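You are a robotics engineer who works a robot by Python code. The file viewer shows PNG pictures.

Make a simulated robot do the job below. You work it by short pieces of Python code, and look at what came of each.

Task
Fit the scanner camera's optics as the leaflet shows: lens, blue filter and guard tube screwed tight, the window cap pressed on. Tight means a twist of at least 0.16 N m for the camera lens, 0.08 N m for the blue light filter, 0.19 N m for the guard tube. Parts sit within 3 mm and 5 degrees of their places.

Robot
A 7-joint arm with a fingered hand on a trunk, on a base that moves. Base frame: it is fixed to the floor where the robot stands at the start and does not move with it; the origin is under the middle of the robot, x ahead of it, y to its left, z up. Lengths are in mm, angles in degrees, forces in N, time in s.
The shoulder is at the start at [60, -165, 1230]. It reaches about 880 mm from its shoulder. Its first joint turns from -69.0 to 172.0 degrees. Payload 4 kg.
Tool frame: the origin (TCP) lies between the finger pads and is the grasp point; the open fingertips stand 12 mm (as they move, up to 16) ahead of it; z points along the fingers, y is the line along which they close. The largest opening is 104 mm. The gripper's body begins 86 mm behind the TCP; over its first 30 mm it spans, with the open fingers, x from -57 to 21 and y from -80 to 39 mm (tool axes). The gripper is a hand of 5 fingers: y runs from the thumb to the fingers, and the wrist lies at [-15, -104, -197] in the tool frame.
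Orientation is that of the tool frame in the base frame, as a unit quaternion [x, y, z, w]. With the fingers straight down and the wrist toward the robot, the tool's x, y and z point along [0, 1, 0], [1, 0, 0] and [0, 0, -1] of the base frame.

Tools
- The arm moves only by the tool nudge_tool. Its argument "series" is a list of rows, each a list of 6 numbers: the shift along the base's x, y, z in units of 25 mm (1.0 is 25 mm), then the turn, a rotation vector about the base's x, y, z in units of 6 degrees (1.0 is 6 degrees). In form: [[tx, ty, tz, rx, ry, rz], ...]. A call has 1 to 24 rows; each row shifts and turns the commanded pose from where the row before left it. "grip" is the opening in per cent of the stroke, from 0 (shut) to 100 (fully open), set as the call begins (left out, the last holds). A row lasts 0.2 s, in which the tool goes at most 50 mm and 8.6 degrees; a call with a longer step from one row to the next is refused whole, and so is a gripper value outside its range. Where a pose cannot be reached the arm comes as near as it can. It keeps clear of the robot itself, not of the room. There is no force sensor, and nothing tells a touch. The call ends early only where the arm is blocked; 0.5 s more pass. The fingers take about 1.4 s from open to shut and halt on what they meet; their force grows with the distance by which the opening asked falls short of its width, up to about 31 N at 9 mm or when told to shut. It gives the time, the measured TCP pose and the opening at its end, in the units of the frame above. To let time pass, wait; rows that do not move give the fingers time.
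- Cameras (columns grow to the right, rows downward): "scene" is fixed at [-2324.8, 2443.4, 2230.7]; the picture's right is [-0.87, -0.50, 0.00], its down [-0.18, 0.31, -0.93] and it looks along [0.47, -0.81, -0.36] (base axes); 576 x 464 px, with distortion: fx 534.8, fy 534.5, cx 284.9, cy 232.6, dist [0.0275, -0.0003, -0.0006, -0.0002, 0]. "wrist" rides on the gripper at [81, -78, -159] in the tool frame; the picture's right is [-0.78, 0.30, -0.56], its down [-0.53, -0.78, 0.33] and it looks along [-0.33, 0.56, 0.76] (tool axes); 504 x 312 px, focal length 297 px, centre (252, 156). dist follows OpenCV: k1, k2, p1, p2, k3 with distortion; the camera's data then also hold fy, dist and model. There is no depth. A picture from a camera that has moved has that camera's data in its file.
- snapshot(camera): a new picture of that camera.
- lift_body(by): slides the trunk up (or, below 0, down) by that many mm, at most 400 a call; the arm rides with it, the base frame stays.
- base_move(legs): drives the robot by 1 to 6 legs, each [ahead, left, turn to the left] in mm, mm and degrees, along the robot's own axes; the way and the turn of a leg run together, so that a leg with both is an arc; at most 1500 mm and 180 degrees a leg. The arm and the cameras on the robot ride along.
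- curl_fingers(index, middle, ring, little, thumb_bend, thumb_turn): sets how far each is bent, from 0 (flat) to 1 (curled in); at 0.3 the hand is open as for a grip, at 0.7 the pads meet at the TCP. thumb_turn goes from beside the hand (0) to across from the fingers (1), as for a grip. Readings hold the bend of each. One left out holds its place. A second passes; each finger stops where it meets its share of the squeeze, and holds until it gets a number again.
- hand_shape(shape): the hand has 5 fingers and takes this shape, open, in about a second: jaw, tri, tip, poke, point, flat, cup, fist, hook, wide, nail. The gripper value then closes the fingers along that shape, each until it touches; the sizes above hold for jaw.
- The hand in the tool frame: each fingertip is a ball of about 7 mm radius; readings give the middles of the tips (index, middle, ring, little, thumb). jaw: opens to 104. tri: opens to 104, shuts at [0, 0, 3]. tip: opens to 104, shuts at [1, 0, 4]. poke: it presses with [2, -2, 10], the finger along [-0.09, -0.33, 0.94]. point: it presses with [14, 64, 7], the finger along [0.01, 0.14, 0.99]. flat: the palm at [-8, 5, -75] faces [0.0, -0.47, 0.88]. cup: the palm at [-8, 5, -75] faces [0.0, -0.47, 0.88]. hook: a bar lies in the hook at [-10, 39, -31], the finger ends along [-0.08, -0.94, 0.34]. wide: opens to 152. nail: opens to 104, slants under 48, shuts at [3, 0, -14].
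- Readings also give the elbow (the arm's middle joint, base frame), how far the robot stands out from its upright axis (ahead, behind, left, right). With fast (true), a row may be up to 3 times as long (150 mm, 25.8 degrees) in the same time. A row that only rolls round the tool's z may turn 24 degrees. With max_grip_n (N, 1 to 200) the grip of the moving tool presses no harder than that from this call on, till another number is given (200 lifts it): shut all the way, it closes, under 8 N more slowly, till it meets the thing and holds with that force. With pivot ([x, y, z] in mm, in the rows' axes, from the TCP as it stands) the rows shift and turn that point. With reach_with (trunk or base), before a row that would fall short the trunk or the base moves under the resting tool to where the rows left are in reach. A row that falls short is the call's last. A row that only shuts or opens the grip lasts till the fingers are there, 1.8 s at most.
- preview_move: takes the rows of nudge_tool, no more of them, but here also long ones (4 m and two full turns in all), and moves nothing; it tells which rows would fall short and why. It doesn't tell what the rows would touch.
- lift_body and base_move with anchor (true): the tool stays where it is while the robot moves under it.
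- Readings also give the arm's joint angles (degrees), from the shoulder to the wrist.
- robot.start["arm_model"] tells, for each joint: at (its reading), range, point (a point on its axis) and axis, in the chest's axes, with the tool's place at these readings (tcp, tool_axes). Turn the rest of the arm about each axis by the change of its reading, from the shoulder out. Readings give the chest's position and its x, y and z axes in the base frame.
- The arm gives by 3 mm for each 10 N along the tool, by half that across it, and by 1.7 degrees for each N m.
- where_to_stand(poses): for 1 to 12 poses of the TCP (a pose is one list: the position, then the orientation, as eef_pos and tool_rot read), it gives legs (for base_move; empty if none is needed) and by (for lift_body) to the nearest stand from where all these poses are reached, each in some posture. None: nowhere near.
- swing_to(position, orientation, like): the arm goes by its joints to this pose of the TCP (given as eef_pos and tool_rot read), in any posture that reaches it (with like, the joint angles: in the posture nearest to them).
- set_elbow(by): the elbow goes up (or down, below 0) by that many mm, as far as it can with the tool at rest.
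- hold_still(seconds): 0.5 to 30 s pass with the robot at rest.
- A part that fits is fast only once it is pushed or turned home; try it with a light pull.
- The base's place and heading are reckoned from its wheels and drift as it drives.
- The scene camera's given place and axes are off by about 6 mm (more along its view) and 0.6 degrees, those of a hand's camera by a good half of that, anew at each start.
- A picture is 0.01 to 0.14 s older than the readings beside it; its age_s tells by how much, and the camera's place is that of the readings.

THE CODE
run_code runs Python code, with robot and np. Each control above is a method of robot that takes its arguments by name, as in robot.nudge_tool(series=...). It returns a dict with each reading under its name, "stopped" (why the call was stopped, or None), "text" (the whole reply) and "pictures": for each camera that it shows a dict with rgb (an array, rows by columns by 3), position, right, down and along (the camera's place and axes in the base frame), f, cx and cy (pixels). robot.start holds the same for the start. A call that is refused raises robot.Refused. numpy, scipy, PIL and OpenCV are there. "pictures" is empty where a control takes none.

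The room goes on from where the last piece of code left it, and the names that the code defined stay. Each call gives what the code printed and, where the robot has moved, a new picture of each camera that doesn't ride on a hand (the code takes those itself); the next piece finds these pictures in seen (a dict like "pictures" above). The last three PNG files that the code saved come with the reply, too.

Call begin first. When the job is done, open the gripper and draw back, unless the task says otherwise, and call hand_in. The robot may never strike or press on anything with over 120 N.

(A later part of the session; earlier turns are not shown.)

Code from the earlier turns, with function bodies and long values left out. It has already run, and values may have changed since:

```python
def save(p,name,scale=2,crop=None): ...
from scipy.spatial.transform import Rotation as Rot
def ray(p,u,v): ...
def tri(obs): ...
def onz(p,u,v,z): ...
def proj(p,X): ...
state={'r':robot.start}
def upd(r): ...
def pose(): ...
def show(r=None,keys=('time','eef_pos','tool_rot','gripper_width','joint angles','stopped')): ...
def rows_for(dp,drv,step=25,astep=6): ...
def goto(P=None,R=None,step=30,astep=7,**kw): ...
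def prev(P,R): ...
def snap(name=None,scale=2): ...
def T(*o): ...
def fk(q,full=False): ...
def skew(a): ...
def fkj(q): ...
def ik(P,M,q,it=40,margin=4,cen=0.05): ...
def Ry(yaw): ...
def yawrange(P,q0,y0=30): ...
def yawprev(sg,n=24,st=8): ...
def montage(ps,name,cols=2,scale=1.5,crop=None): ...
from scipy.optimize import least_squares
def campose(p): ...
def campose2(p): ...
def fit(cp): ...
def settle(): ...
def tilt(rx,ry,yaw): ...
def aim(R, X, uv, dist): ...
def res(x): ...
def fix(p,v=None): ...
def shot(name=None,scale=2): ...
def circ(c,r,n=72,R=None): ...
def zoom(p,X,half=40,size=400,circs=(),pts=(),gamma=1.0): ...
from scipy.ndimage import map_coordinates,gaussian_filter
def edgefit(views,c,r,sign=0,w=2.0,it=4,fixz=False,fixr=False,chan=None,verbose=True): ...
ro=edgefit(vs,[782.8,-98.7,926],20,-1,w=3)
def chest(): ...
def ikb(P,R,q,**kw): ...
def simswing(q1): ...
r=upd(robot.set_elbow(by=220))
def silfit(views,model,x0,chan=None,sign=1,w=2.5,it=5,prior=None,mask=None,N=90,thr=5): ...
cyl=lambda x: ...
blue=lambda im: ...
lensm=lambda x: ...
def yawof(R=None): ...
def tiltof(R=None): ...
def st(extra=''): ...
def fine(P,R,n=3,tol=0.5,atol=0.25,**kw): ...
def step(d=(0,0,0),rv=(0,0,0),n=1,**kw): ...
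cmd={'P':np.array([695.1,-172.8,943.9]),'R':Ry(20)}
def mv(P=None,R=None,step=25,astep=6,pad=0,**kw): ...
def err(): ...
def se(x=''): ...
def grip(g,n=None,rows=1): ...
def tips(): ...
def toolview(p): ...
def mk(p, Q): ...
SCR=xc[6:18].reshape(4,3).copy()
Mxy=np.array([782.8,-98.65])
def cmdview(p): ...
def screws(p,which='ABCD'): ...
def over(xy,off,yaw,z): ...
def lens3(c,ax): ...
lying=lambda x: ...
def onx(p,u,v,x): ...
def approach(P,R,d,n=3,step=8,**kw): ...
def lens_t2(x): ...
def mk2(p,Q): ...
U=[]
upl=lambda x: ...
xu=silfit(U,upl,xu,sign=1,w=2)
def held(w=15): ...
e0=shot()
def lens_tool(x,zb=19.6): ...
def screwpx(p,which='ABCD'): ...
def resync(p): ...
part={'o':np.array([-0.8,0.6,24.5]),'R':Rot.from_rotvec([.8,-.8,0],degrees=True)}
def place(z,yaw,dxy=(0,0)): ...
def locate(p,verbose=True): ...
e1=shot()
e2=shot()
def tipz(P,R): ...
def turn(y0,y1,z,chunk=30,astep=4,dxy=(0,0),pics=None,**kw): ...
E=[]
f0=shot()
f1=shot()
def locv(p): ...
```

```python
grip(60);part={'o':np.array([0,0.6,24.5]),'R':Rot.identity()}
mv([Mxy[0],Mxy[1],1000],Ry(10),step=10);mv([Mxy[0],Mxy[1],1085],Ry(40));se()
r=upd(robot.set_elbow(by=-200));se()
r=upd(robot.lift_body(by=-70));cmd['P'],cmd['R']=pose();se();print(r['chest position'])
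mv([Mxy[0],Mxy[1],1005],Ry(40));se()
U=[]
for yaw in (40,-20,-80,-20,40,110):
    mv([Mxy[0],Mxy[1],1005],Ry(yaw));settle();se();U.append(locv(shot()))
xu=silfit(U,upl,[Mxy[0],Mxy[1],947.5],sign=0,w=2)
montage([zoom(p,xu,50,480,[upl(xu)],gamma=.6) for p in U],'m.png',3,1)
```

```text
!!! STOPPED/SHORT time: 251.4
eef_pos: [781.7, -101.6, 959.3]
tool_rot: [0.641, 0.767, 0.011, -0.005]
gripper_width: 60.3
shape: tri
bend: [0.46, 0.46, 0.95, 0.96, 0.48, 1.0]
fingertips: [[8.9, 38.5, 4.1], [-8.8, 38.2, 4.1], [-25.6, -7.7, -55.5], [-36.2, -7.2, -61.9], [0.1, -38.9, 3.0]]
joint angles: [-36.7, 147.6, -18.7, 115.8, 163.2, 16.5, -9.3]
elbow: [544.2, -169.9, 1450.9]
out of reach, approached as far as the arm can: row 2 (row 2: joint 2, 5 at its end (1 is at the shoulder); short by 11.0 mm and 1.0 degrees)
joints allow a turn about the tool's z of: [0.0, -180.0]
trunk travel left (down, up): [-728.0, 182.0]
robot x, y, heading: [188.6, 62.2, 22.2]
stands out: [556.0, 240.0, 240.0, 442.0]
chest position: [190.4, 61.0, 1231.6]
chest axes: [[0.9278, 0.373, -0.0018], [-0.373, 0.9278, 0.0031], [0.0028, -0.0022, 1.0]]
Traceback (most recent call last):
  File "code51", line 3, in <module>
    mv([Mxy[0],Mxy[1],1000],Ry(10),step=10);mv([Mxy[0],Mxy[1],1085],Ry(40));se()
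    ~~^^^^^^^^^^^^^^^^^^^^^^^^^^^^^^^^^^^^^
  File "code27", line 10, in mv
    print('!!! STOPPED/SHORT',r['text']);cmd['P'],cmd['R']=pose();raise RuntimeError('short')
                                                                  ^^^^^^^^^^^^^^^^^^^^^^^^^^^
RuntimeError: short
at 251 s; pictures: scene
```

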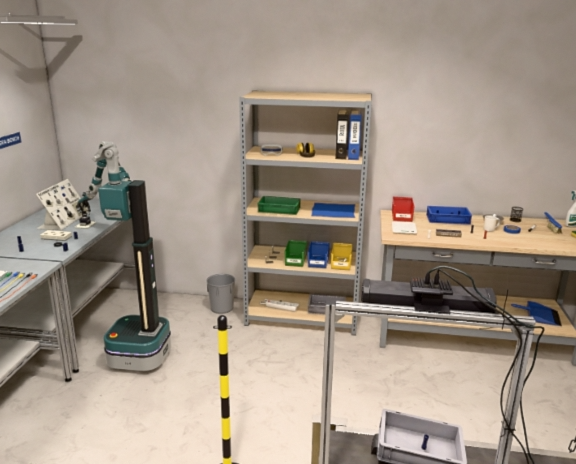

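```python
r=upd(robot.lift_body(by=100));cmd['P'],cmd['R']=pose();se()
r=upd(robot.set_elbow(by=-200));cmd['P'],cmd['R']=pose();se();print(r['text'])
g=shot('w.png',1.5)
```

```text
t 253.2 cmd [ 781.6 -102.  1058.3] yaw 10.3 err [0. 0. 0.] [0. 0. 0.] w 60.3 q [-36.7, 147.2, -18.4, 115.7, 164.5, 16.5, -10.9] elz 1548.3
 t 253.6 cmd [ 781.3 -100.6 1059.8] yaw 10.4 err [0. 0. 0.] [0. 0. 0.] w 60.3 q [-36.7, 147.2, -18.4, 115.6, 164.4, 16.3, -10.9] elz 1548.5
time: 253.6
eef_pos: [781.3, -100.6, 1059.8]
tool_rot: [0.64, 0.768, 0.012, -0.004]
gripper_width: 60.3
shape: tri
bend: [0.46, 0.46, 0.95, 0.96, 0.48, 1.0]
fingertips: [[8.9, 38.5, 4.1], [-8.8, 38.2, 4.1], [-25.6, -7.7, -55.5], [-36.2, -7.2, -61.9], [0.1, -38.9, 3.0]]
joint angles: [-36.7, 147.2, -18.4, 115.6, 164.4, 16.3, -10.9]
elbow: [544.7, -174.1, 1548.5]
out of reach, approached as far as the arm can: row 1
trunk travel left (down, up): [-828.0, 82.0]
robot x, y, heading: [188.6, 62.2, 22.2]
stands out: [557.0, 240.0, 240.0, 442.0]
chest position: [191.0, 61.3, 1333.1]
chest axes: [[0.9278, 0.373, -0.0022], [-0.373, 0.9278, 0.0032], [0.0032, -0.0022, 1.0]]
at 254 s; pictures: scene, w.png
```

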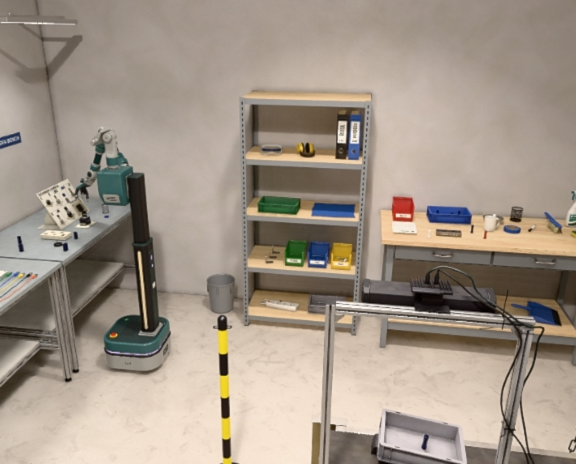

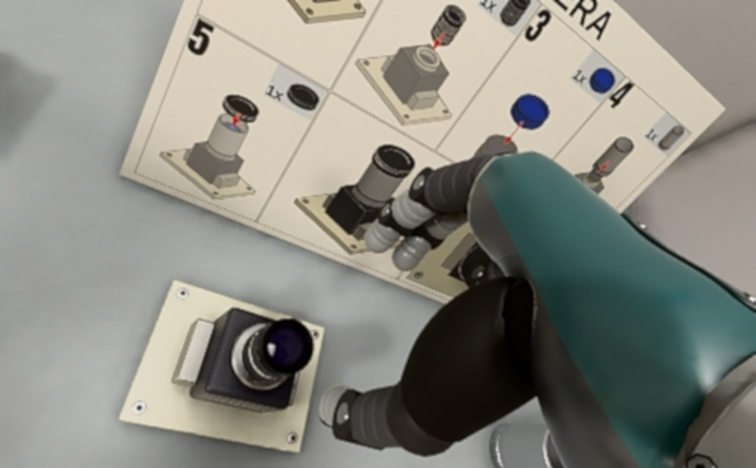

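```python
print(prev([Mxy[0],Mxy[1],1060],Ry(90)).split('\n')[0])
mv([Mxy[0],Mxy[1],1060],Ry(90),astep=5);se()
r=upd(robot.set_elbow(by=-150));cmd['P'],cmd['R']=pose();se()
```

```text
every row is in reach
 t 257.4 cmd [ 782.8  -98.6 1060. ] yaw 90.0 err [ 1.9 -2.  -1.3] [-0.11  0.   -0.11] w 60.6 q [-54.2, 110.1, 29.0, 85.2, 146.3, -53.6, -84.3] elz 1392.4
 t 258.4 cmd [ 785.2 -101.  1058.9] yaw 90.0 err [0. 0. 0.] [0. 0. 0.] w 60.6 q [-62.2, 106.4, 42.4, 85.2, 138.4, -57.2, -79.2] elz 1363.6
at 258 s; pictures: scene
```

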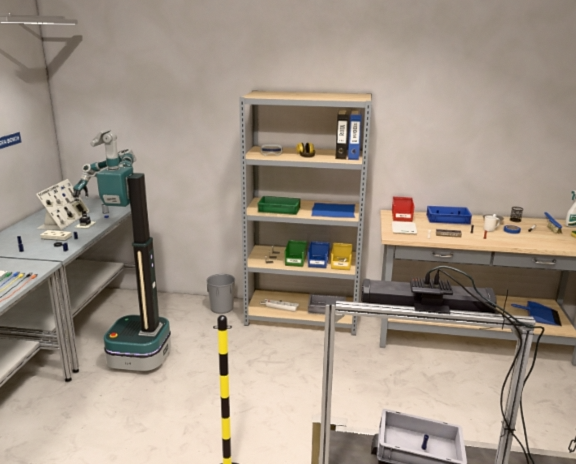

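```python
def ik0(P,M,q,it=30):
    return ik(P,M,q,it,margin=0,cen=0)
c,A=chest()
def sweep(q,chestz,z=950,yaws=range(110,-101,-10),xy=Mxy):
    c2=c.copy();c2[2]=chestz;Q=[];El=[]
    for y in yaws:
        q,ok=ik0(A.T@(np.r_[xy,z]-c2),A.T@Ry(y).as_matrix(),q,60)
        if not ok:break
        Q.append(q);El.append(A@fkj(q)[3][3]+c2)
    return np.array(Q),np.array(El)
for cz in (1160,1100):
  for q0 in ([60,70,-70,85,140,-70,-90],[30,65,-40,85,120,-80,-90],[90,65,-100,85,150,-70,-90],[0,70,-10,85,120,-80,-90]):
    Q,El=sweep(np.array(q0,float),cz)
    print(cz,len(Q))
    if len(Q):
        for i in sorted(set([0,min(7,len(Q)-1),min(14,len(Q)-1),len(Q)-1])): print('    ',110-10*i,np.round(Q[i]),np.round(El[i]))
```

```text
1160 22
     110 [ 75.  72. -72.  77. 121. -89. -83.] [ 538. -316. 1133.]
     40 [ 73.  89. -75. 108.  88. -51.   1.] [ 458. -372. 1156.]
     -30 [ 74.  76. -74. 117.  50. -93.  91.] [ 518. -333. 1137.]
     -100 [ 101.   56. -108.   92.   81. -115.  154.] [ 594. -246. 1194.]
1160 17
     110 [ 53.  66. -38.  77. 109. -98. -79.] [ 539. -303. 1082.]
     40 [ 38.  88. -39. 108.  87. -53.   1.] [ 458. -372. 1149.]
     -30 [  45.   71.  -40.  117.   43. -101.   83.] [ 516. -324. 1082.]
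     -50 [  52.   64.  -45.  112.   41. -115.   99.] [ 543. -295. 1071.]
1160 22
     110 [ 100.   72. -105.   77.  131.  -82.  -88.] [ 538. -316. 1175.]
     40 [ 106.   89. -108.  108.   89.  -51.    1.] [ 458. -372. 1161.]
     -30 [ 105.   76. -109.  117.   54.  -87.   95.] [ 519. -332. 1179.]
     -100 [ 101.   56. -108.   92.   81. -115.  154.] [ 594. -246. 1194.]
1160 16
     110 [  46.   61.  -24.   77.  102. -104.  -77.] [ 542. -288. 1053.]
     40 [ 16.  85. -15. 108.  85. -56.   1.] [ 458. -371. 1133.]
     -30 [  34.   64.  -25.  117.   37. -106.   77.] [ 514. -309. 1040.]
     -40 [  38.   60.  -27.  115.   33. -114.   83.] [ 527. -291. 1029.]
1100 17
     110 [ 81.  71. -69.  76. 121. -95. -78.] [ 542. -313. 1087.]
     40 [ 80.  88. -72. 107.  91. -61.   1.] [ 461. -371. 1100.]
     -30 [  82.   75.  -72.  116.   55. -100.   86.] [ 523. -330. 1091.]
     -50 [  83.   69.  -73.  112.   55. -113.  103.] [ 551. -304. 1087.]
1100 16
     110 [  59.   64.  -35.   76.  108. -105.  -74.] [ 551. -294. 1034.]
     40 [ 44.  87. -34. 107.  90. -63.   1.] [ 463. -370. 1089.]
     -30 [  53.   69.  -38.  116.   47. -108.   79.] [ 529. -316. 1034.]
     -40 [  58.   66.  -42.  114.   45. -115.   87.] [ 543. -302. 1033.]
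1100 22
     110 [ 106.   71. -104.   76.  131.  -88.  -83.] [ 538. -315. 1130.]
     40 [ 113.   88. -105.  107.   92.  -60.    1.] [ 460. -371. 1107.]
     -30 [ 112.   76. -107.  116.   60.  -93.   90.] [ 517. -332. 1134.]
     -100 [ 117.   54. -120.   92.   89. -115.  152.] [ 586. -240. 1188.]
1100 16
     110 [  54.   60.  -24.   76.  102. -110.  -72.] [ 556. -280. 1011.]
     40 [ 27.  83. -14. 107.  87. -67.   1.] [ 466. -367. 1070.]
     -30 [  46.   64.  -27.  116.   42. -112.   74.] [ 533. -303. 1004.]
     -40 [  57.   66.  -42.  114.   45. -115.   87.] [ 543. -302. 1032.]
at 258 s; pictures: none, as the robot has not moved
```

```python
c,A=chest()
qt,ok=ik0(A.T@(np.array([740,-130,1100.])-c),A.T@Ry(70).as_matrix(),np.array([100,78,-105,95,110,-60,-50.]),80);print(np.round(qt),ok)
mv([740,-130,1100],Ry(70));se()
simswing(qt)
```

```text
[ 100.   93. -105.  102.  115.  -58.  -47.] True
 t 259.6 cmd [ 740. -130. 1100.] yaw 70.0 err [-2.4  1.7  1.2] [ 0.23 -0.04 -0.04] w 60.6 q [-38.4, 84.8, 37.5, 103.5, 110.6, -61.4, -44.2] elz 1300.1
[ 736. -127. 1103.] [ 432. -384. 1301.] [ 713. -230. 1300.]
[ 737. -113. 1102.] [ 441. -380. 1302.] [ 718. -219. 1298.]
[ 739. -105. 1102.] [ 449. -377. 1306.] [ 722. -210. 1299.]
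[ 741. -103. 1104.] [ 452. -376. 1312.] [ 724. -206. 1302.]
[ 742. -106. 1106.] [ 453. -375. 1319.] [ 725. -206. 1305.]
[ 743. -112. 1107.] [ 451. -377. 1324.] [ 724. -211. 1307.]
[ 743. -120. 1107.] [ 446. -379. 1326.] [ 723. -218. 1306.]
[ 741. -127. 1104.] [ 440. -382. 1326.] [ 720. -227. 1303.]
[ 739. -131. 1099.] [ 435. -384. 1321.] [ 717. -235. 1297.]
at 260 s; pictures: scene
```

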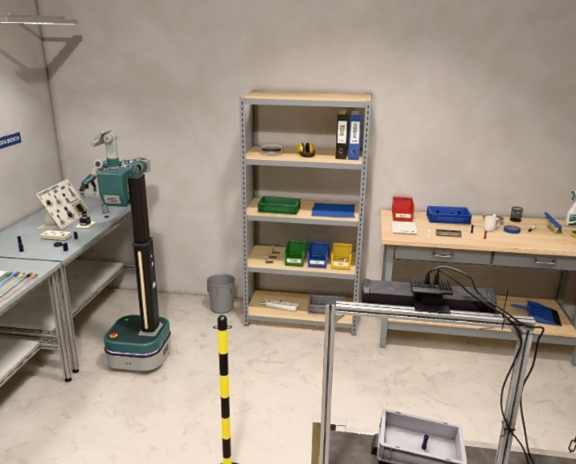

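```python
r=upd(robot.swing_to(position=[740,-130,1100],orientation=list(Ry(70).as_quat()),like=list(map(float,qt))));cmd['P'],cmd['R']=pose();se()
r=upd(robot.lift_body(by=-70));cmd['P'],cmd['R']=pose();se();print(r['chest position'])
mv([Mxy[0],Mxy[1],1100],Ry(90));se()
r=upd(robot.lift_body(by=-90));cmd['P'],cmd['R']=pose();se();print(r['chest position'])
U=[]
for yaw in (110,70,30,-10,-50,-80,-20,40,110):
    mv([Mxy[0],Mxy[1],1005],Ry(yaw));settle();se();p=shot();locate(p);U.append(locv(p))
xu=silfit(U,upl,[Mxy[0],Mxy[1],947.5],sign=0,w=2)
montage([zoom(p,xu,50,480,[upl(xu)],gamma=.6) for p in U[:6]],'m.png',3,1)
```

```text
t 264.4 cmd [ 740.  -130.  1099.7] yaw 70.1 err [0. 0. 0.] [0. 0. 0.] w 60.6 q [-40.1, 85.8, 35.4, 102.7, 111.1, -58.2, -45.9] elz 1323.8
 t 265.8 cmd [ 739.2 -128.5 1031. ] yaw 70.1 err [0. 0. 0.] [0. 0. 0.] w 60.6 q [-41.0, 85.9, 36.6, 102.8, 111.1, -58.4, -45.8] elz 1250.9
[191.1, 59.1, 1273.2]
 t 267.2 cmd [ 782.8  -98.6 1100. ] yaw 90.0 err [ 1.4 -2.3 -0.4] [0.34 0.11 0.11] w 60.6 q [-45.0, 106.3, 37.5, 86.2, 137.3, -67.0, -71.6] elz 1336.3
 t 268.8 cmd [ 784.9 -101.1 1010.2] yaw 90.0 err [0. 0. 0.] [0. 0. 0.] w 60.6 q [-45.5, 106.2, 37.8, 86.2, 137.2, -66.8, -71.7] elz 1247.7
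[190.6, 59.9, 1184.6]
 t 270.7 cmd [ 782.8  -98.6 1005. ] yaw 110.0 err [-1.4  0.1 -1.5] [ 0.02 -0.11 -0.08] w 60.6 q [-53.1, 112.8, 40.9, 78.4, 143.9, -77.7, -92.2] elz 1261.2
   loc BC true-cmd [-1.03 -0.15 -0.85] [ 0.03 -0.11 -0.12]
 t 273.2 cmd [ 782.8  -98.6 1005. ] yaw 70.0 err [-0.3  0.4 -1.8] [ 0.13  0.09 -0.15] w 60.6 q [-36.8, 99.6, 32.7, 96.1, 122.8, -56.3, -45.7] elz 1231.0
   loc AB true-cmd [-0.5   0.95 -1.54] [ 0.2   0.11 -0.14]
 t 275.5 cmd [ 782.8  -98.6 1005. ] yaw 30.0 err [-1.6  0.6 -0.8] [ 0.2  -0.11  0.1 ] w 60.6 q [-26.8, 92.1, 28.6, 112.2, 81.2, -55.1, 18.5] elz 1195.7
   loc ABC true-cmd [-0.74  1.17 -0.97] [ 0.28 -0.19  0.01]
 t 277.8 cmd [ 782.8  -98.6 1005. ] yaw -10.0 err [ 0.3  1.2 -1.2] [ 0.15 -0.18  0.18] w 60.6 q [-33.9, 103.8, 29.7, 119.0, 60.8, -68.7, 77.7] elz 1254.9
   loc AB true-cmd [ 0.35  1.56 -1.5 ] [ 0.17 -0.19  0.11]
 t 280.3 cmd [ 782.8  -98.6 1005. ] yaw -50.0 err [-1.5 -0.3 -1. ] [0.03 0.25 0.24] w 60.6 q [-43.2, 120.8, 33.4, 113.2, 71.5, -85.5, 119.2] elz 1309.5
   loc AD true-cmd [-0.4   0.59 -1.43] [0.13 0.17 0.25]
 t 282.2 cmd [ 782.8  -98.6 1005. ] yaw -80.0 err [-1.8  0.2 -1. ] [-0.02  0.23 -0.02] w 60.6 q [-50.4, 129.1, 37.5, 102.0, 86.7, -95.9, 141.2] elz 1319.6
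   loc ABD true-cmd [-0.14  0.41 -0.86] [ 0.05  0.16 -0.08]
 t 285.4 cmd [ 782.8  -98.6 1005. ] yaw -20.0 err [-0.2 -0.4 -1.5] [ 0.03  0.16 -0.36] w 60.6 q [-35.7, 108.6, 29.9, 118.7, 61.7, -73.4, 90.0] elz 1275.6
   loc ABD true-cmd [-0.51  0.52 -1.45] [ 0.08  0.17 -0.33]
 t 288.2 cmd [ 782.8  -98.6 1005. ] yaw 40.0 err [ 0.2 -0.3 -1. ] [-0.05 -0.1  -0.31] w 60.6 q [-26.2, 92.8, 27.0, 108.8, 90.5, -53.0, 2.9] elz 1202.4
   loc ABD true-cmd [-0.39  0.35 -1.19] [-0.04 -0.04 -0.31]
 t 291.6 cmd [ 782.8  -98.6 1005. ] yaw 110.0 err [ 0.1  0.5 -0.8] [ 0.36 -0.05 -0.19] w 60.6 q [-52.1, 113.6, 38.2, 78.2, 145.8, -76.8, -93.7] elz 1266.0
   loc BC true-cmd [-0.15  0.5  -0.56] [ 0.36 -0.02 -0.12]
[782.85 -98.69 948.97] n 716 med 0.31
at 292 s; pictures: scene, m.png
```

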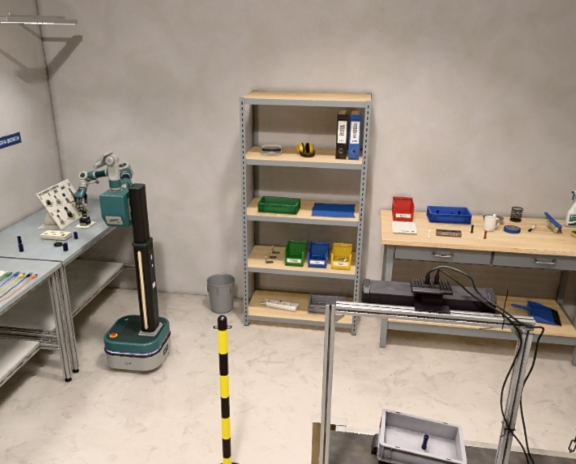

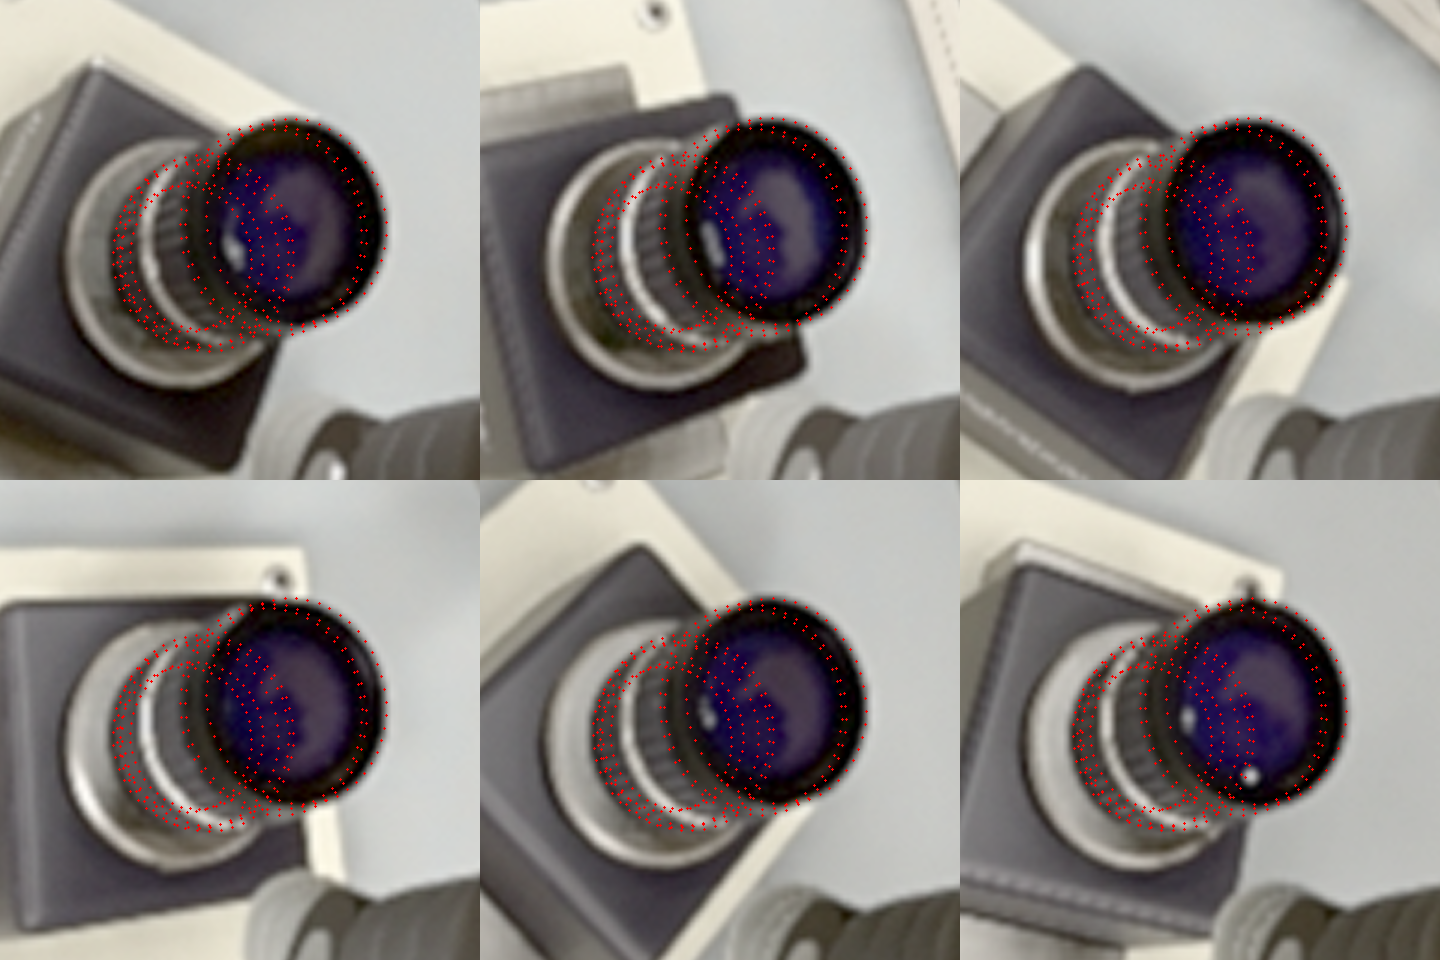

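```python
cmd['P']=cmd['P']+[-0.45,0.6,-1.1]
part={'o':np.array([0,0.8,24.5]),'R':Rot.identity()}
mv(*place(980,110),grip=48)
r=upd(robot.lift_body(by=-50));cmd['P']=cmd['P']+[0,0,-50];settle();se();print(r['chest position'])
p=shot();resync(p)
mv(*place(927.5,110),step=2);settle();p=shot();locate(p)
grip(0,14);settle();se();print(tips().tolist());p=shot();locate(p)
mv(*place(925.5,110),step=1);settle();p=shot();locate(p)
E=[p]
turn(110,-70,[925.5,925],pics=E)
montage([zoom(toolview(p),[0,0,15],55,360,gamma=.6) for p in E],'m.png',4,1)
```

```text
t 293.9 cmd [783.1 -99.4 954.5] yaw 110.0 err [1.2 1.5 0. ] [ 0.36 -0.05 -0.19] w 49.9 q [-52.6, 113.2, 39.2, 78.0, 145.2, -77.2, -93.5] elz 1215.4
[189.9, 61.2, 1139.3]
   loc BC true-cmd [-0.19  0.26  0.4 ] [ 0.32  0.06 -0.15]
   loc BC true-cmd [ 0.19 -0.59 -0.16] [-0.06 -0.2  -0.11]
 t 297.4 cmd [783.1 -99.4 952. ] yaw 110.0 err [ 0.  -0.2 -1.1] [ 0.04 -0.23 -0.08] w 27.3 q [-52.9, 113.3, 39.0, 78.1, 145.0, -76.7, -93.6] elz 1214.4
[[9.0, 20.1, 3.5], [-9.5, 19.0, 3.7], [0.1, -21.1, 2.4]]
   loc BC true-cmd [-0.18  0.19 -0.59] [ 0.08 -0.19 -0.07]
   loc BC true-cmd [-0.2   0.38  1.28] [-0.02 -0.21 -0.1 ]
yaw 80 t 300.5 tip [ -0.46   0.45 926.39] rot err [-0.27  0.14  0.01] w 26.7 ABD q [-40.4, 103.6, 32.4, 91.3, 132.0, -59.5, -60.6] [[8.8, 18.7, 3.9], [-9.5, 19.0, 3.7], [-0.4, -21.3, 1.7]]
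yaw 50 t 302.9 tip [  0.45   0.43 926.13] rot err [0.01 0.11 0.03] w 27.1 AB q [-27.2, 94.9, 25.6, 104.4, 102.7, -51.2, -15.1] [[8.8, 18.7, 3.9], [-9.5, 19.0, 3.7], [1.4, -22.3, 2.4]]
yaw 20 t 305.4 tip [  0.59  -0.25 926.18] rot err [-0.11 -0.14  0.32] w 26.9 ABC q [-23.9, 93.6, 23.6, 114.7, 72.8, -56.2, 34.0] [[8.8, 18.7, 3.9], [-9.5, 19.0, 3.7], [1.4, -22.3, 2.4]]
yaw -10 t 307.7 tip [  0.66  -0.2  925.76] rot err [0.44 0.09 0.24] w 26.6 AB q [-33.6, 103.7, 27.9, 118.8, 60.2, -67.2, 78.0] [[8.8, 18.7, 3.9], [-9.5, 19.0, 3.7], [-0.7, -19.9, 2.4]]
yaw -40 t 310.2 tip [  0.55  -0.52 925.66] rot err [ 0.22 -0.22  0.27] w 26.6 AD q [-41.1, 117.2, 30.9, 115.9, 66.2, -80.4, 111.5] [[8.8, 18.7, 3.9], [-9.5, 19.0, 3.7], [-0.7, -19.9, 2.4]]
yaw -70 t 312.5 tip [ -0.    -0.54 925.63] rot err [0.23 0.09 0.11] w 26.6 AD q [-48.1, 127.4, 34.6, 106.1, 81.6, -90.8, 134.9] [[8.8, 18.7, 3.9], [-9.5, 19.0, 3.7], [-0.7, -19.9, 2.4]]
at 313 s; pictures: scene, m.png
```

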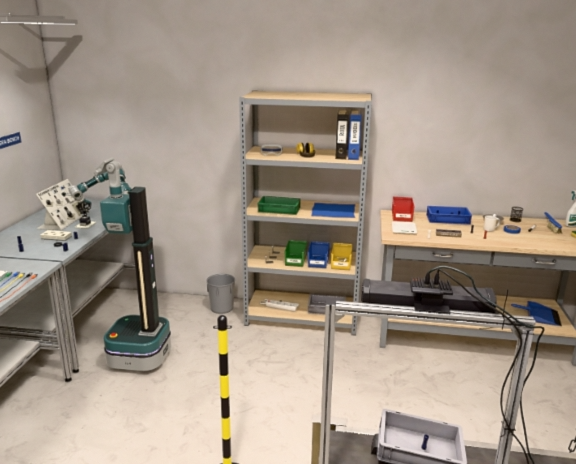

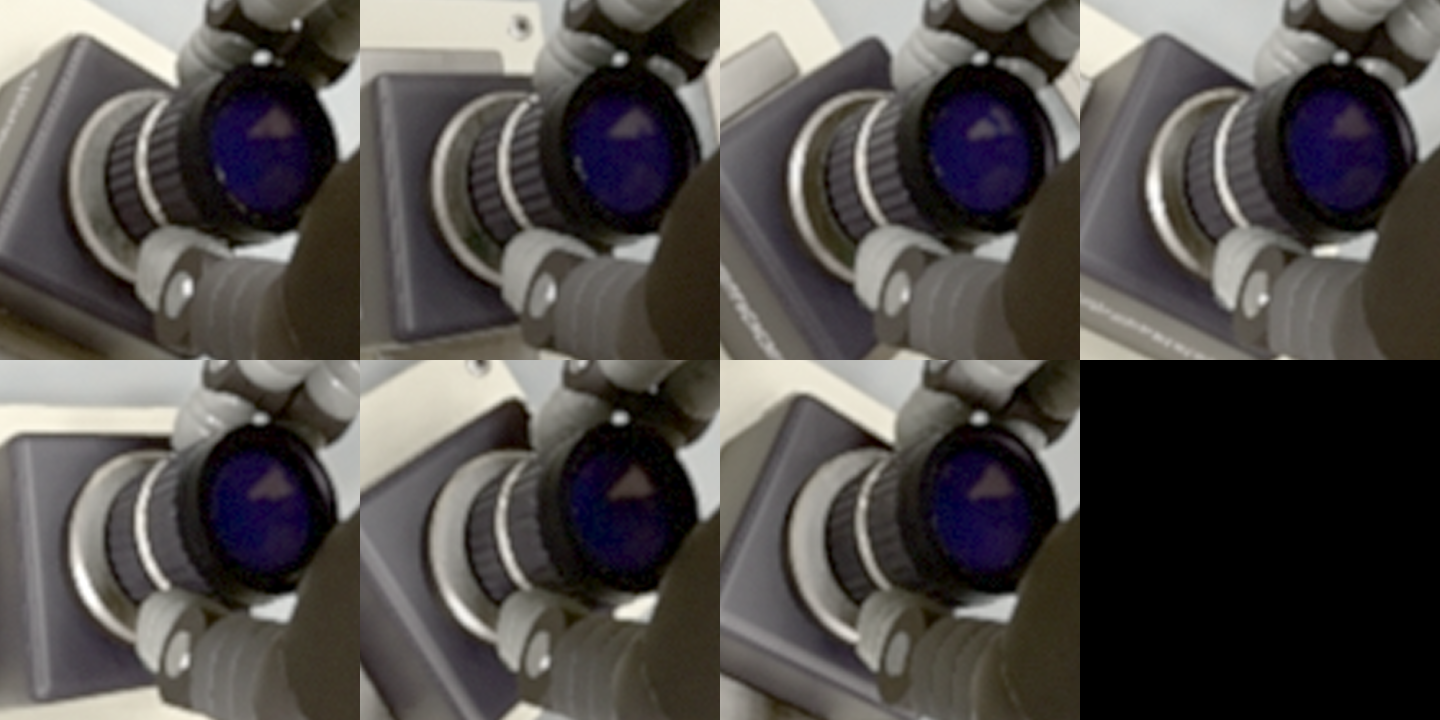

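```python
mv(*place(928.5,-70),step=1.2);settle();p=shot();locate(p)
mv(*place(925.8,-70),step=1.5);settle();p=shot();locate(p)
def lensz(ps,z0):
    return silfit(ps,lambda y:upl([Mxy[0],Mxy[1],y[0]]),[z0],sign=0,w=2,mask=lambda p,Q:(Q[:,1]<proj(p,[Mxy[0],Mxy[1],950])[1]+8))[0]
def back(z,y0=-70,y1=110,g=48,fitz=None):
    grip(g);settle();ps=[locv(shot())]
    mv(*place(z,(y0+y1)/2),astep=7.5);settle();ps.append(locv(shot()))
    mv(*place(z,y1),astep=7.5);settle();p=shot();locate(p);ps.append(locv(p))
    return ps
ps=back(925.8);zl=lensz(ps,947.5)
grip(0,14);settle();p=shot();locate(p)
mv(*place(924.3,110),step=1);E=[shot()]
turn(110,-70,[924.3,923.3],pics=E)
montage([zoom(toolview(p),[0,0,15],55,360,gamma=.6) for p in E],'m.png',4,1)
```

```text
loc AD true-cmd [ 0.1  -0.49 -1.72] [0.14 0.28 0.16]
   loc AD true-cmd [ 0.48 -0.36  0.39] [0.16 0.18 0.15]
   loc BC true-cmd [-0.08  0.06  0.14] [-0.13  0.13 -0.  ]
[948.78] n 146 med 0.4
   loc BC true-cmd [-0.29 -0.64  0.69] [ 0.01  0.13 -0.03]
yaw 80 t 330.1 tip [ -0.29  -0.25 925.49] rot err [0.07 0.27 0.17] w 26.0 ABD q [-41.6, 103.4, 32.7, 91.0, 132.5, -59.0, -62.0] [[8.7, 19.6, 3.9], [-10.0, 20.3, 4.2], [0.7, -19.9, 2.8]]
yaw 50 t 332.6 tip [ -0.12  -0.3  925.44] rot err [0.01 0.37 0.19] w 26.0 AB q [-28.2, 94.4, 25.9, 104.4, 102.3, -50.8, -15.5] [[8.7, 19.6, 3.9], [-10.1, 18.3, 3.2], [0.7, -19.9, 2.8]]
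yaw 20 t 335.0 tip [  0.24  -0.38 925.38] rot err [0.18 0.04 0.1 ] w 25.1 ABC q [-25.4, 93.1, 24.2, 114.7, 72.2, -55.6, 34.4] [[8.7, 19.6, 3.9], [-8.0, 18.0, 3.6], [0.7, -21.5, 3.3]]
yaw -10 t 337.3 tip [  0.62  -0.24 925.3 ] rot err [0.28 0.03 0.14] w 24.4 AB q [-30.8, 104.8, 24.1, 118.9, 60.3, -65.8, 79.0] [[9.0, 19.3, 3.9], [-8.0, 18.0, 3.6], [0.5, -21.3, 2.4]]
yaw -40 t 339.8 tip [  0.48  -0.49 925.  ] rot err [-0.08 -0.23  0.07] w 24.6 AD q [-39.7, 118.7, 28.3, 115.9, 66.8, -78.8, 112.4] [[8.6, 18.7, 3.8], [-9.4, 19.4, 4.8], [0.5, -21.3, 2.4]]
yaw -70 t 342.2 tip [  0.17  -0.69 924.75] rot err [ 0.23 -0.14 -0.09] w 25.0 AD q [-47.4, 128.0, 33.2, 106.2, 82.0, -89.9, 135.4] [[8.6, 18.7, 3.8], [-9.3, 17.7, 3.8], [0.5, -21.3, 2.4]]
at 343 s; pictures: scene, m.png
```

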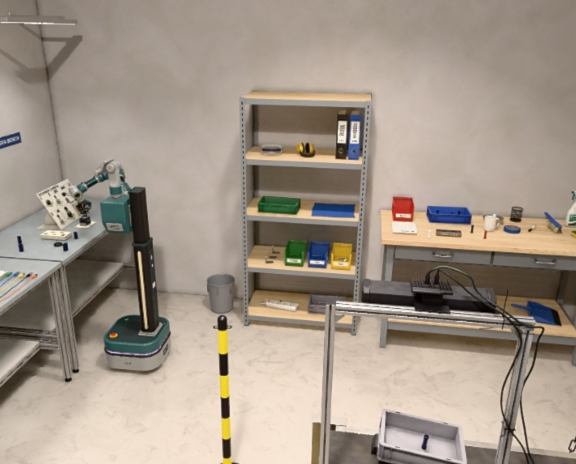

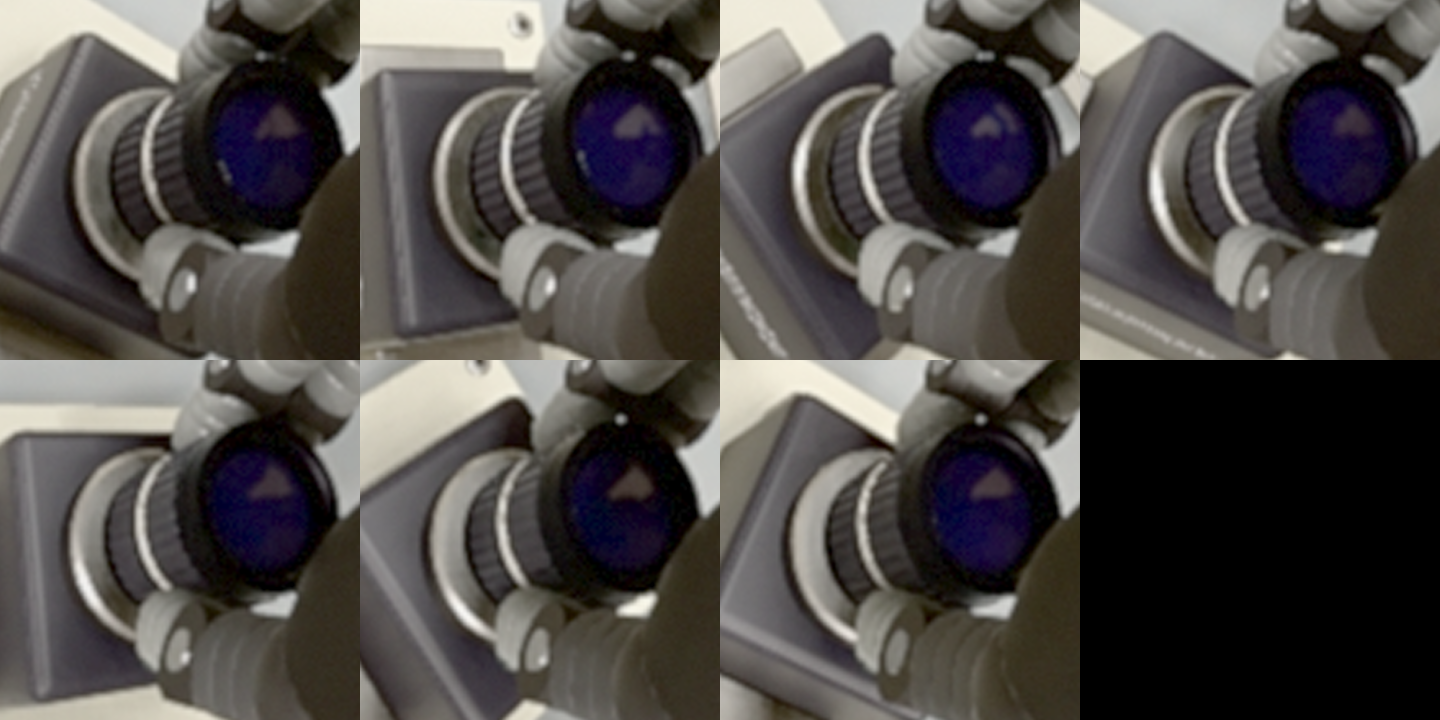

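```python
def unwrap(p,r,zs,a0=-110,a1=30,da=.25,xy=Mxy,loc=True):
    q=locv(p) if loc else p
    yaw=yawof(q['tcp'][1]);an=np.radians(np.arange(a0,a1,da))
    # azimuth in the tool frame (x=0 deg, y=90 deg)
    d=Ry(yaw).apply(np.c_[np.cos(an),np.sin(an),0*an])
    X=np.r_[xy,0]+d[None]*r+np.array(zs)[:,None,None]*[0,0,1]
    uv=proj(q,X);g=q['rgb'].astype(float).mean(2)
    return map_coordinates(g,[uv[...,1]-.5,uv[...,0]-.5],order=3)
def strips(ps,r,zs,name='m.png',**kw):
    S=[]
    for p in ps:
        u=unwrap(p,r,zs,**kw);u=np.clip((u/np.median(u))*100,0,255);S.append(u[::-1]);S.append(np.full((3,u.shape[1]),255))
    save(np.vstack(S).astype(np.uint8),name,2)
strips(E,16.5,np.arange(932,962,.4))
```

```text
at 343 s; pictures: m.png
```

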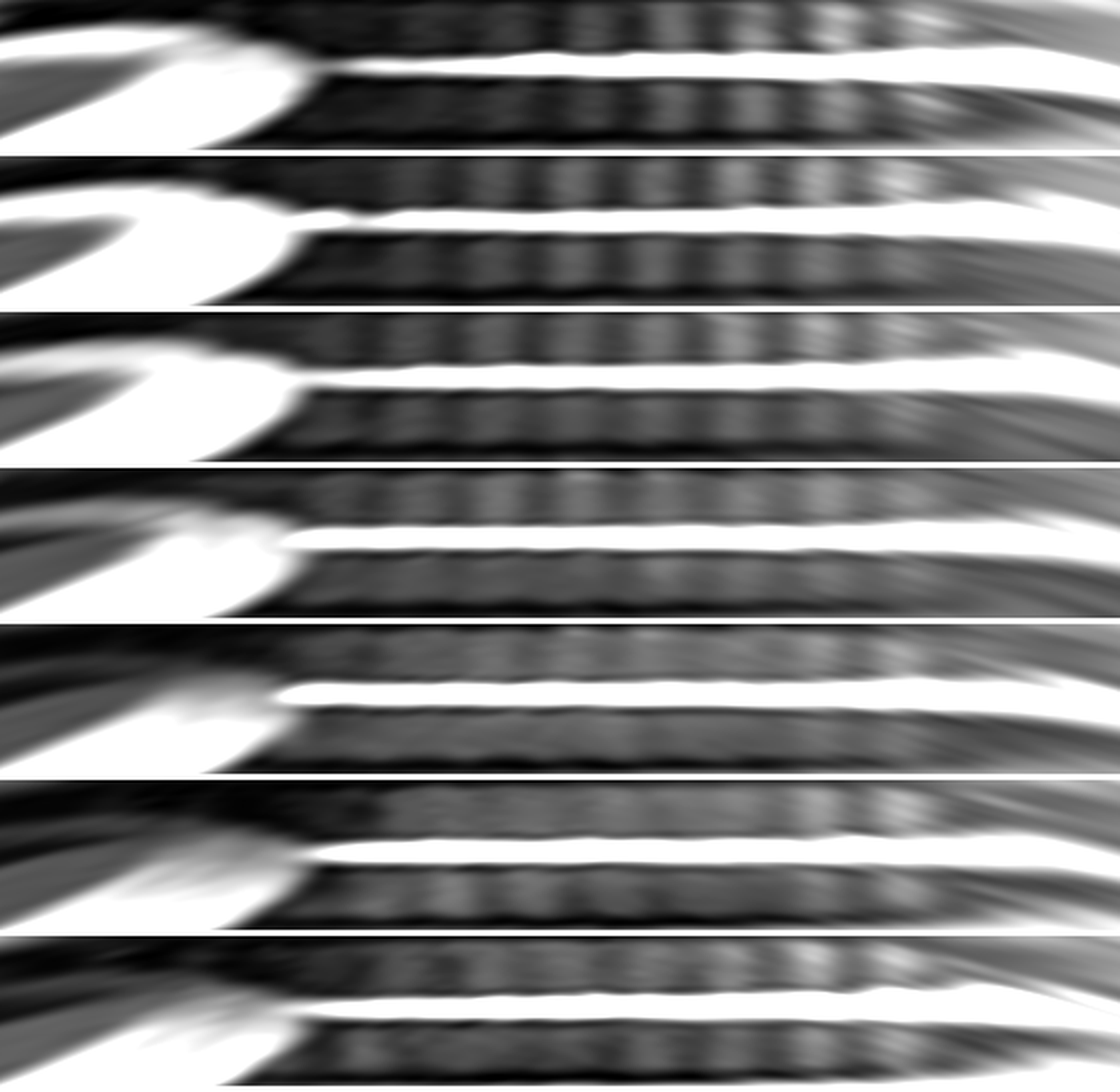

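```python
def gauge(p):
    zs=np.arange(938,953,.1);u=unwrap(p,16.5,zs,-60,-15,1).mean(1);w=np.clip(u-(u.max()+np.median(u))/2,0,None);zr=(w*zs).sum()/w.sum()
    an=np.arange(-45,5,.25);u=unwrap(p,16.5,np.r_[zr+np.arange(4,11,.5),zr-np.arange(4,9,.5)],-45,5,.25).mean(0)
    u=(u-np.polyval(np.polyfit(an,u,2),an))*np.hanning(len(an));cc=(u*np.exp(2j*np.pi*an/10)).sum()/len(an)*4
    return round(zr,2),round(float(np.angle(cc)/2/np.pi*10),1),round(abs(cc),1)
print([gauge(p) for p in E]);print([gauge(p) for p in U[:6]])
for k in range(2):
    z=924.8-0.6*k
    ps=back(z,-70 if k==0 else -65,110);print([gauge(p) for p in ps])
    grip(0,14);settle()
    mv(*place(z-1,110),step=1);E=[shot()]
    turn(110,-65,[z-1,z-1.7],chunk=25,pics=E)
    print([gauge(p) for p in E])
strips(E,16.5,np.arange(930,960,.4))
```

```text
[(np.float64(948.64), 4.0, np.float64(9.0)), (np.float64(948.76), 1.9, np.float64(9.6)), (np.float64(948.74), 1.8, np.float64(8.3)), (np.float64(947.84), 2.9, np.float64(5.0)), (np.float64(947.71), 1.5, np.float64(1.7)), (np.float64(947.54), 1.0, np.float64(1.1)), (np.float64(947.58), 1.3, np.float64(4.4))]
[(np.float64(948.76), -2.6, np.float64(6.7)), (np.float64(948.98), -3.0, np.float64(5.6)), (np.float64(948.23), -3.0, np.float64(5.0)), (np.float64(948.31), -4.2, np.float64(1.2)), (np.float64(948.79), -2.2, np.float64(1.7)), (np.float64(948.6), -2.6, np.float64(3.0))]
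   loc BC true-cmd [ 0.01 -2.12  1.23] [ 0.08 -0.01 -0.01]
[(np.float64(947.99), 1.8, np.float64(4.1)), (np.float64(947.73), 2.8, np.float64(4.5)), (np.float64(948.3), 2.2, np.float64(9.4))]
yaw 85 t 356.3 tip [ -0.32  -1.65 924.54] rot err [-0.08  0.4  -0.09] w 27.4 ABCD q [-42.0, 106.2, 30.9, 88.5, 137.3, -60.9, -68.7] [[9.5, 21.0, 4.7], [-8.6, 20.6, 3.5], [0.3, -19.1, 2.5]]
yaw 60 t 358.6 tip [ -0.16  -1.26 924.07] rot err [-0.22  0.26 -0.01] w 26.5 AB q [-28.0, 98.6, 22.4, 100.1, 115.3, -50.4, -32.6] [[9.5, 21.0, 4.7], [-9.5, 20.9, 4.1], [0.1, -18.5, 3.3]]
yaw 35 t 361.0 tip [ -0.63  -0.5  924.37] rot err [ 0.03  0.17 -0.05] w 26.6 AB q [-19.2, 93.2, 17.8, 110.1, 86.1, -51.2, 10.2] [[9.5, 21.0, 4.7], [-9.5, 20.9, 4.1], [0.2, -19.4, 3.2]]
yaw 10 t 363.1 tip [ -0.69  -0.05 924.85] rot err [0.04 0.13 0.24] w 26.5 ABC q [-23.2, 97.0, 19.7, 116.8, 66.3, -57.4, 50.5] [[8.9, 20.6, 2.6], [-8.9, 21.1, 3.7], [0.2, -19.4, 3.2]]
yaw -15 t 365.4 tip [ -0.17   0.24 924.74] rot err [0.57 0.12 0.23] w 25.8 AB q [-30.8, 108.6, 22.1, 118.7, 61.1, -66.3, 85.9] [[9.5, 20.0, 2.7], [-9.6, 18.8, 3.7], [0.2, -19.4, 3.2]]
yaw -40 t 367.6 tip [  0.17   0.31 925.33] rot err [ 0.68 -0.01  0.33] w 25.7 AD q [-38.3, 119.2, 26.4, 115.8, 67.6, -77.1, 112.3] [[9.5, 20.0, 2.7], [-8.8, 19.9, 2.9], [0.2, -19.4, 3.2]]
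yaw -65 t 369.8 tip [  0.49   0.1  924.95] rot err [ 0.35 -0.11  0.25] w 26.1 AD q [-44.8, 127.9, 30.1, 108.1, 80.3, -86.3, 132.0] [[7.9, 19.8, 3.1], [-8.8, 19.9, 2.9], [0.9, -21.1, 2.8]]
[(np.float64(947.8), 0.3, np.float64(10.2)), (np.float64(947.86), -0.1, np.float64(8.8)), (np.float64(947.77), 2.2, np.float64(9.5)), (np.float64(947.48), -0.2, np.float64(6.7)), (np.float64(947.48), 0.3, np.float64(2.4)), (np.float64(947.75), -2.6, np.float64(1.0)), (np.float64(947.85), -1.9, np.float64(1.2)), (np.float64(947.39), -0.2, np.float64(3.6))]
   loc BC true-cmd [ 1.24 -3.55  1.72] [ 0.29  0.1  -0.28]
[(np.float64(947.07), -0.5, np.float64(3.9)), (np.float64(947.44), -2.0, np.float64(5.8)), (np.float64(947.54), 3.4, np.float64(8.9))]
yaw 85 t 384.7 tip [ -0.07  -2.22 925.48] rot err [ 0.11 -0.05  0.12] w 28.9 ABCD q [-41.6, 106.4, 30.0, 88.5, 137.9, -60.5, -69.5] [[9.2, 22.5, 3.3], [-7.4, 21.2, 3.0], [0.3, -17.6, 2.5]]
yaw 60 t 386.9 tip [ -0.86  -2.45 926.03] rot err [0.01 0.31 0.11] w 28.2 AB q [-27.5, 99.8, 20.7, 99.5, 117.1, -49.8, -34.1] [[8.9, 23.2, 4.3], [-7.6, 23.0, 2.8], [0.3, -17.6, 2.5]]
yaw 35 t 389.0 tip [ -0.75  -0.91 924.63] rot err [0.18 0.3  0.36] w 28.2 AB q [-16.3, 94.2, 13.9, 109.7, 87.5, -50.0, 9.4] [[8.3, 22.1, 2.6], [-8.7, 21.3, 2.8], [-0.1, -19.1, 2.7]]
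yaw 10 t 391.3 tip [ -1.19  -0.7  925.85] rot err [0.12 0.31 0.48] w 27.4 ABC q [-18.6, 99.6, 13.2, 116.6, 67.5, -54.7, 51.1] [[9.7, 21.8, 3.1], [-9.9, 21.3, 4.1], [-0.1, -19.1, 2.7]]
yaw -15 t 393.8 tip [ -0.78  -0.15 924.94] rot err [0.08 0.29 0.45] w 27.1 AB q [-28.4, 110.9, 18.2, 118.7, 61.8, -64.1, 87.0] [[8.1, 22.5, 2.6], [-9.9, 21.3, 4.1], [-0.8, -20.2, 3.0]]
yaw -40 t 396.2 tip [ -0.36  -0.07 925.71] rot err [0.62 0.33 0.36] w 26.6 AD q [-36.8, 121.2, 23.6, 115.4, 69.1, -75.0, 112.7] [[8.9, 20.7, 3.9], [-8.1, 20.8, 3.4], [0.3, -20.2, 2.9]]
yaw -65 t 398.4 tip [ -0.1    0.5  925.64] rot err [0.21 0.26 0.45] w 26.9 AD q [-43.6, 129.6, 27.6, 108.0, 81.6, -84.4, 132.0] [[8.9, 20.7, 3.9], [-9.0, 20.7, 4.0], [-0.6, -20.3, 2.9]]
[(np.float64(947.8), 4.9, np.float64(9.5)), (np.float64(947.05), 4.5, np.float64(9.3)), (np.float64(947.69), 1.5, np.float64(8.9)), (np.float64(946.88), 4.5, np.float64(6.7)), (np.float64(947.34), 3.4, np.float64(3.3)), (np.float64(946.7), 1.3, np.float64(0.5)), (np.float64(947.44), -0.3, np.float64(0.5)), (np.float64(946.85), 2.8, np.float64(3.5))]
at 399 s; pictures: scene, m.png
```

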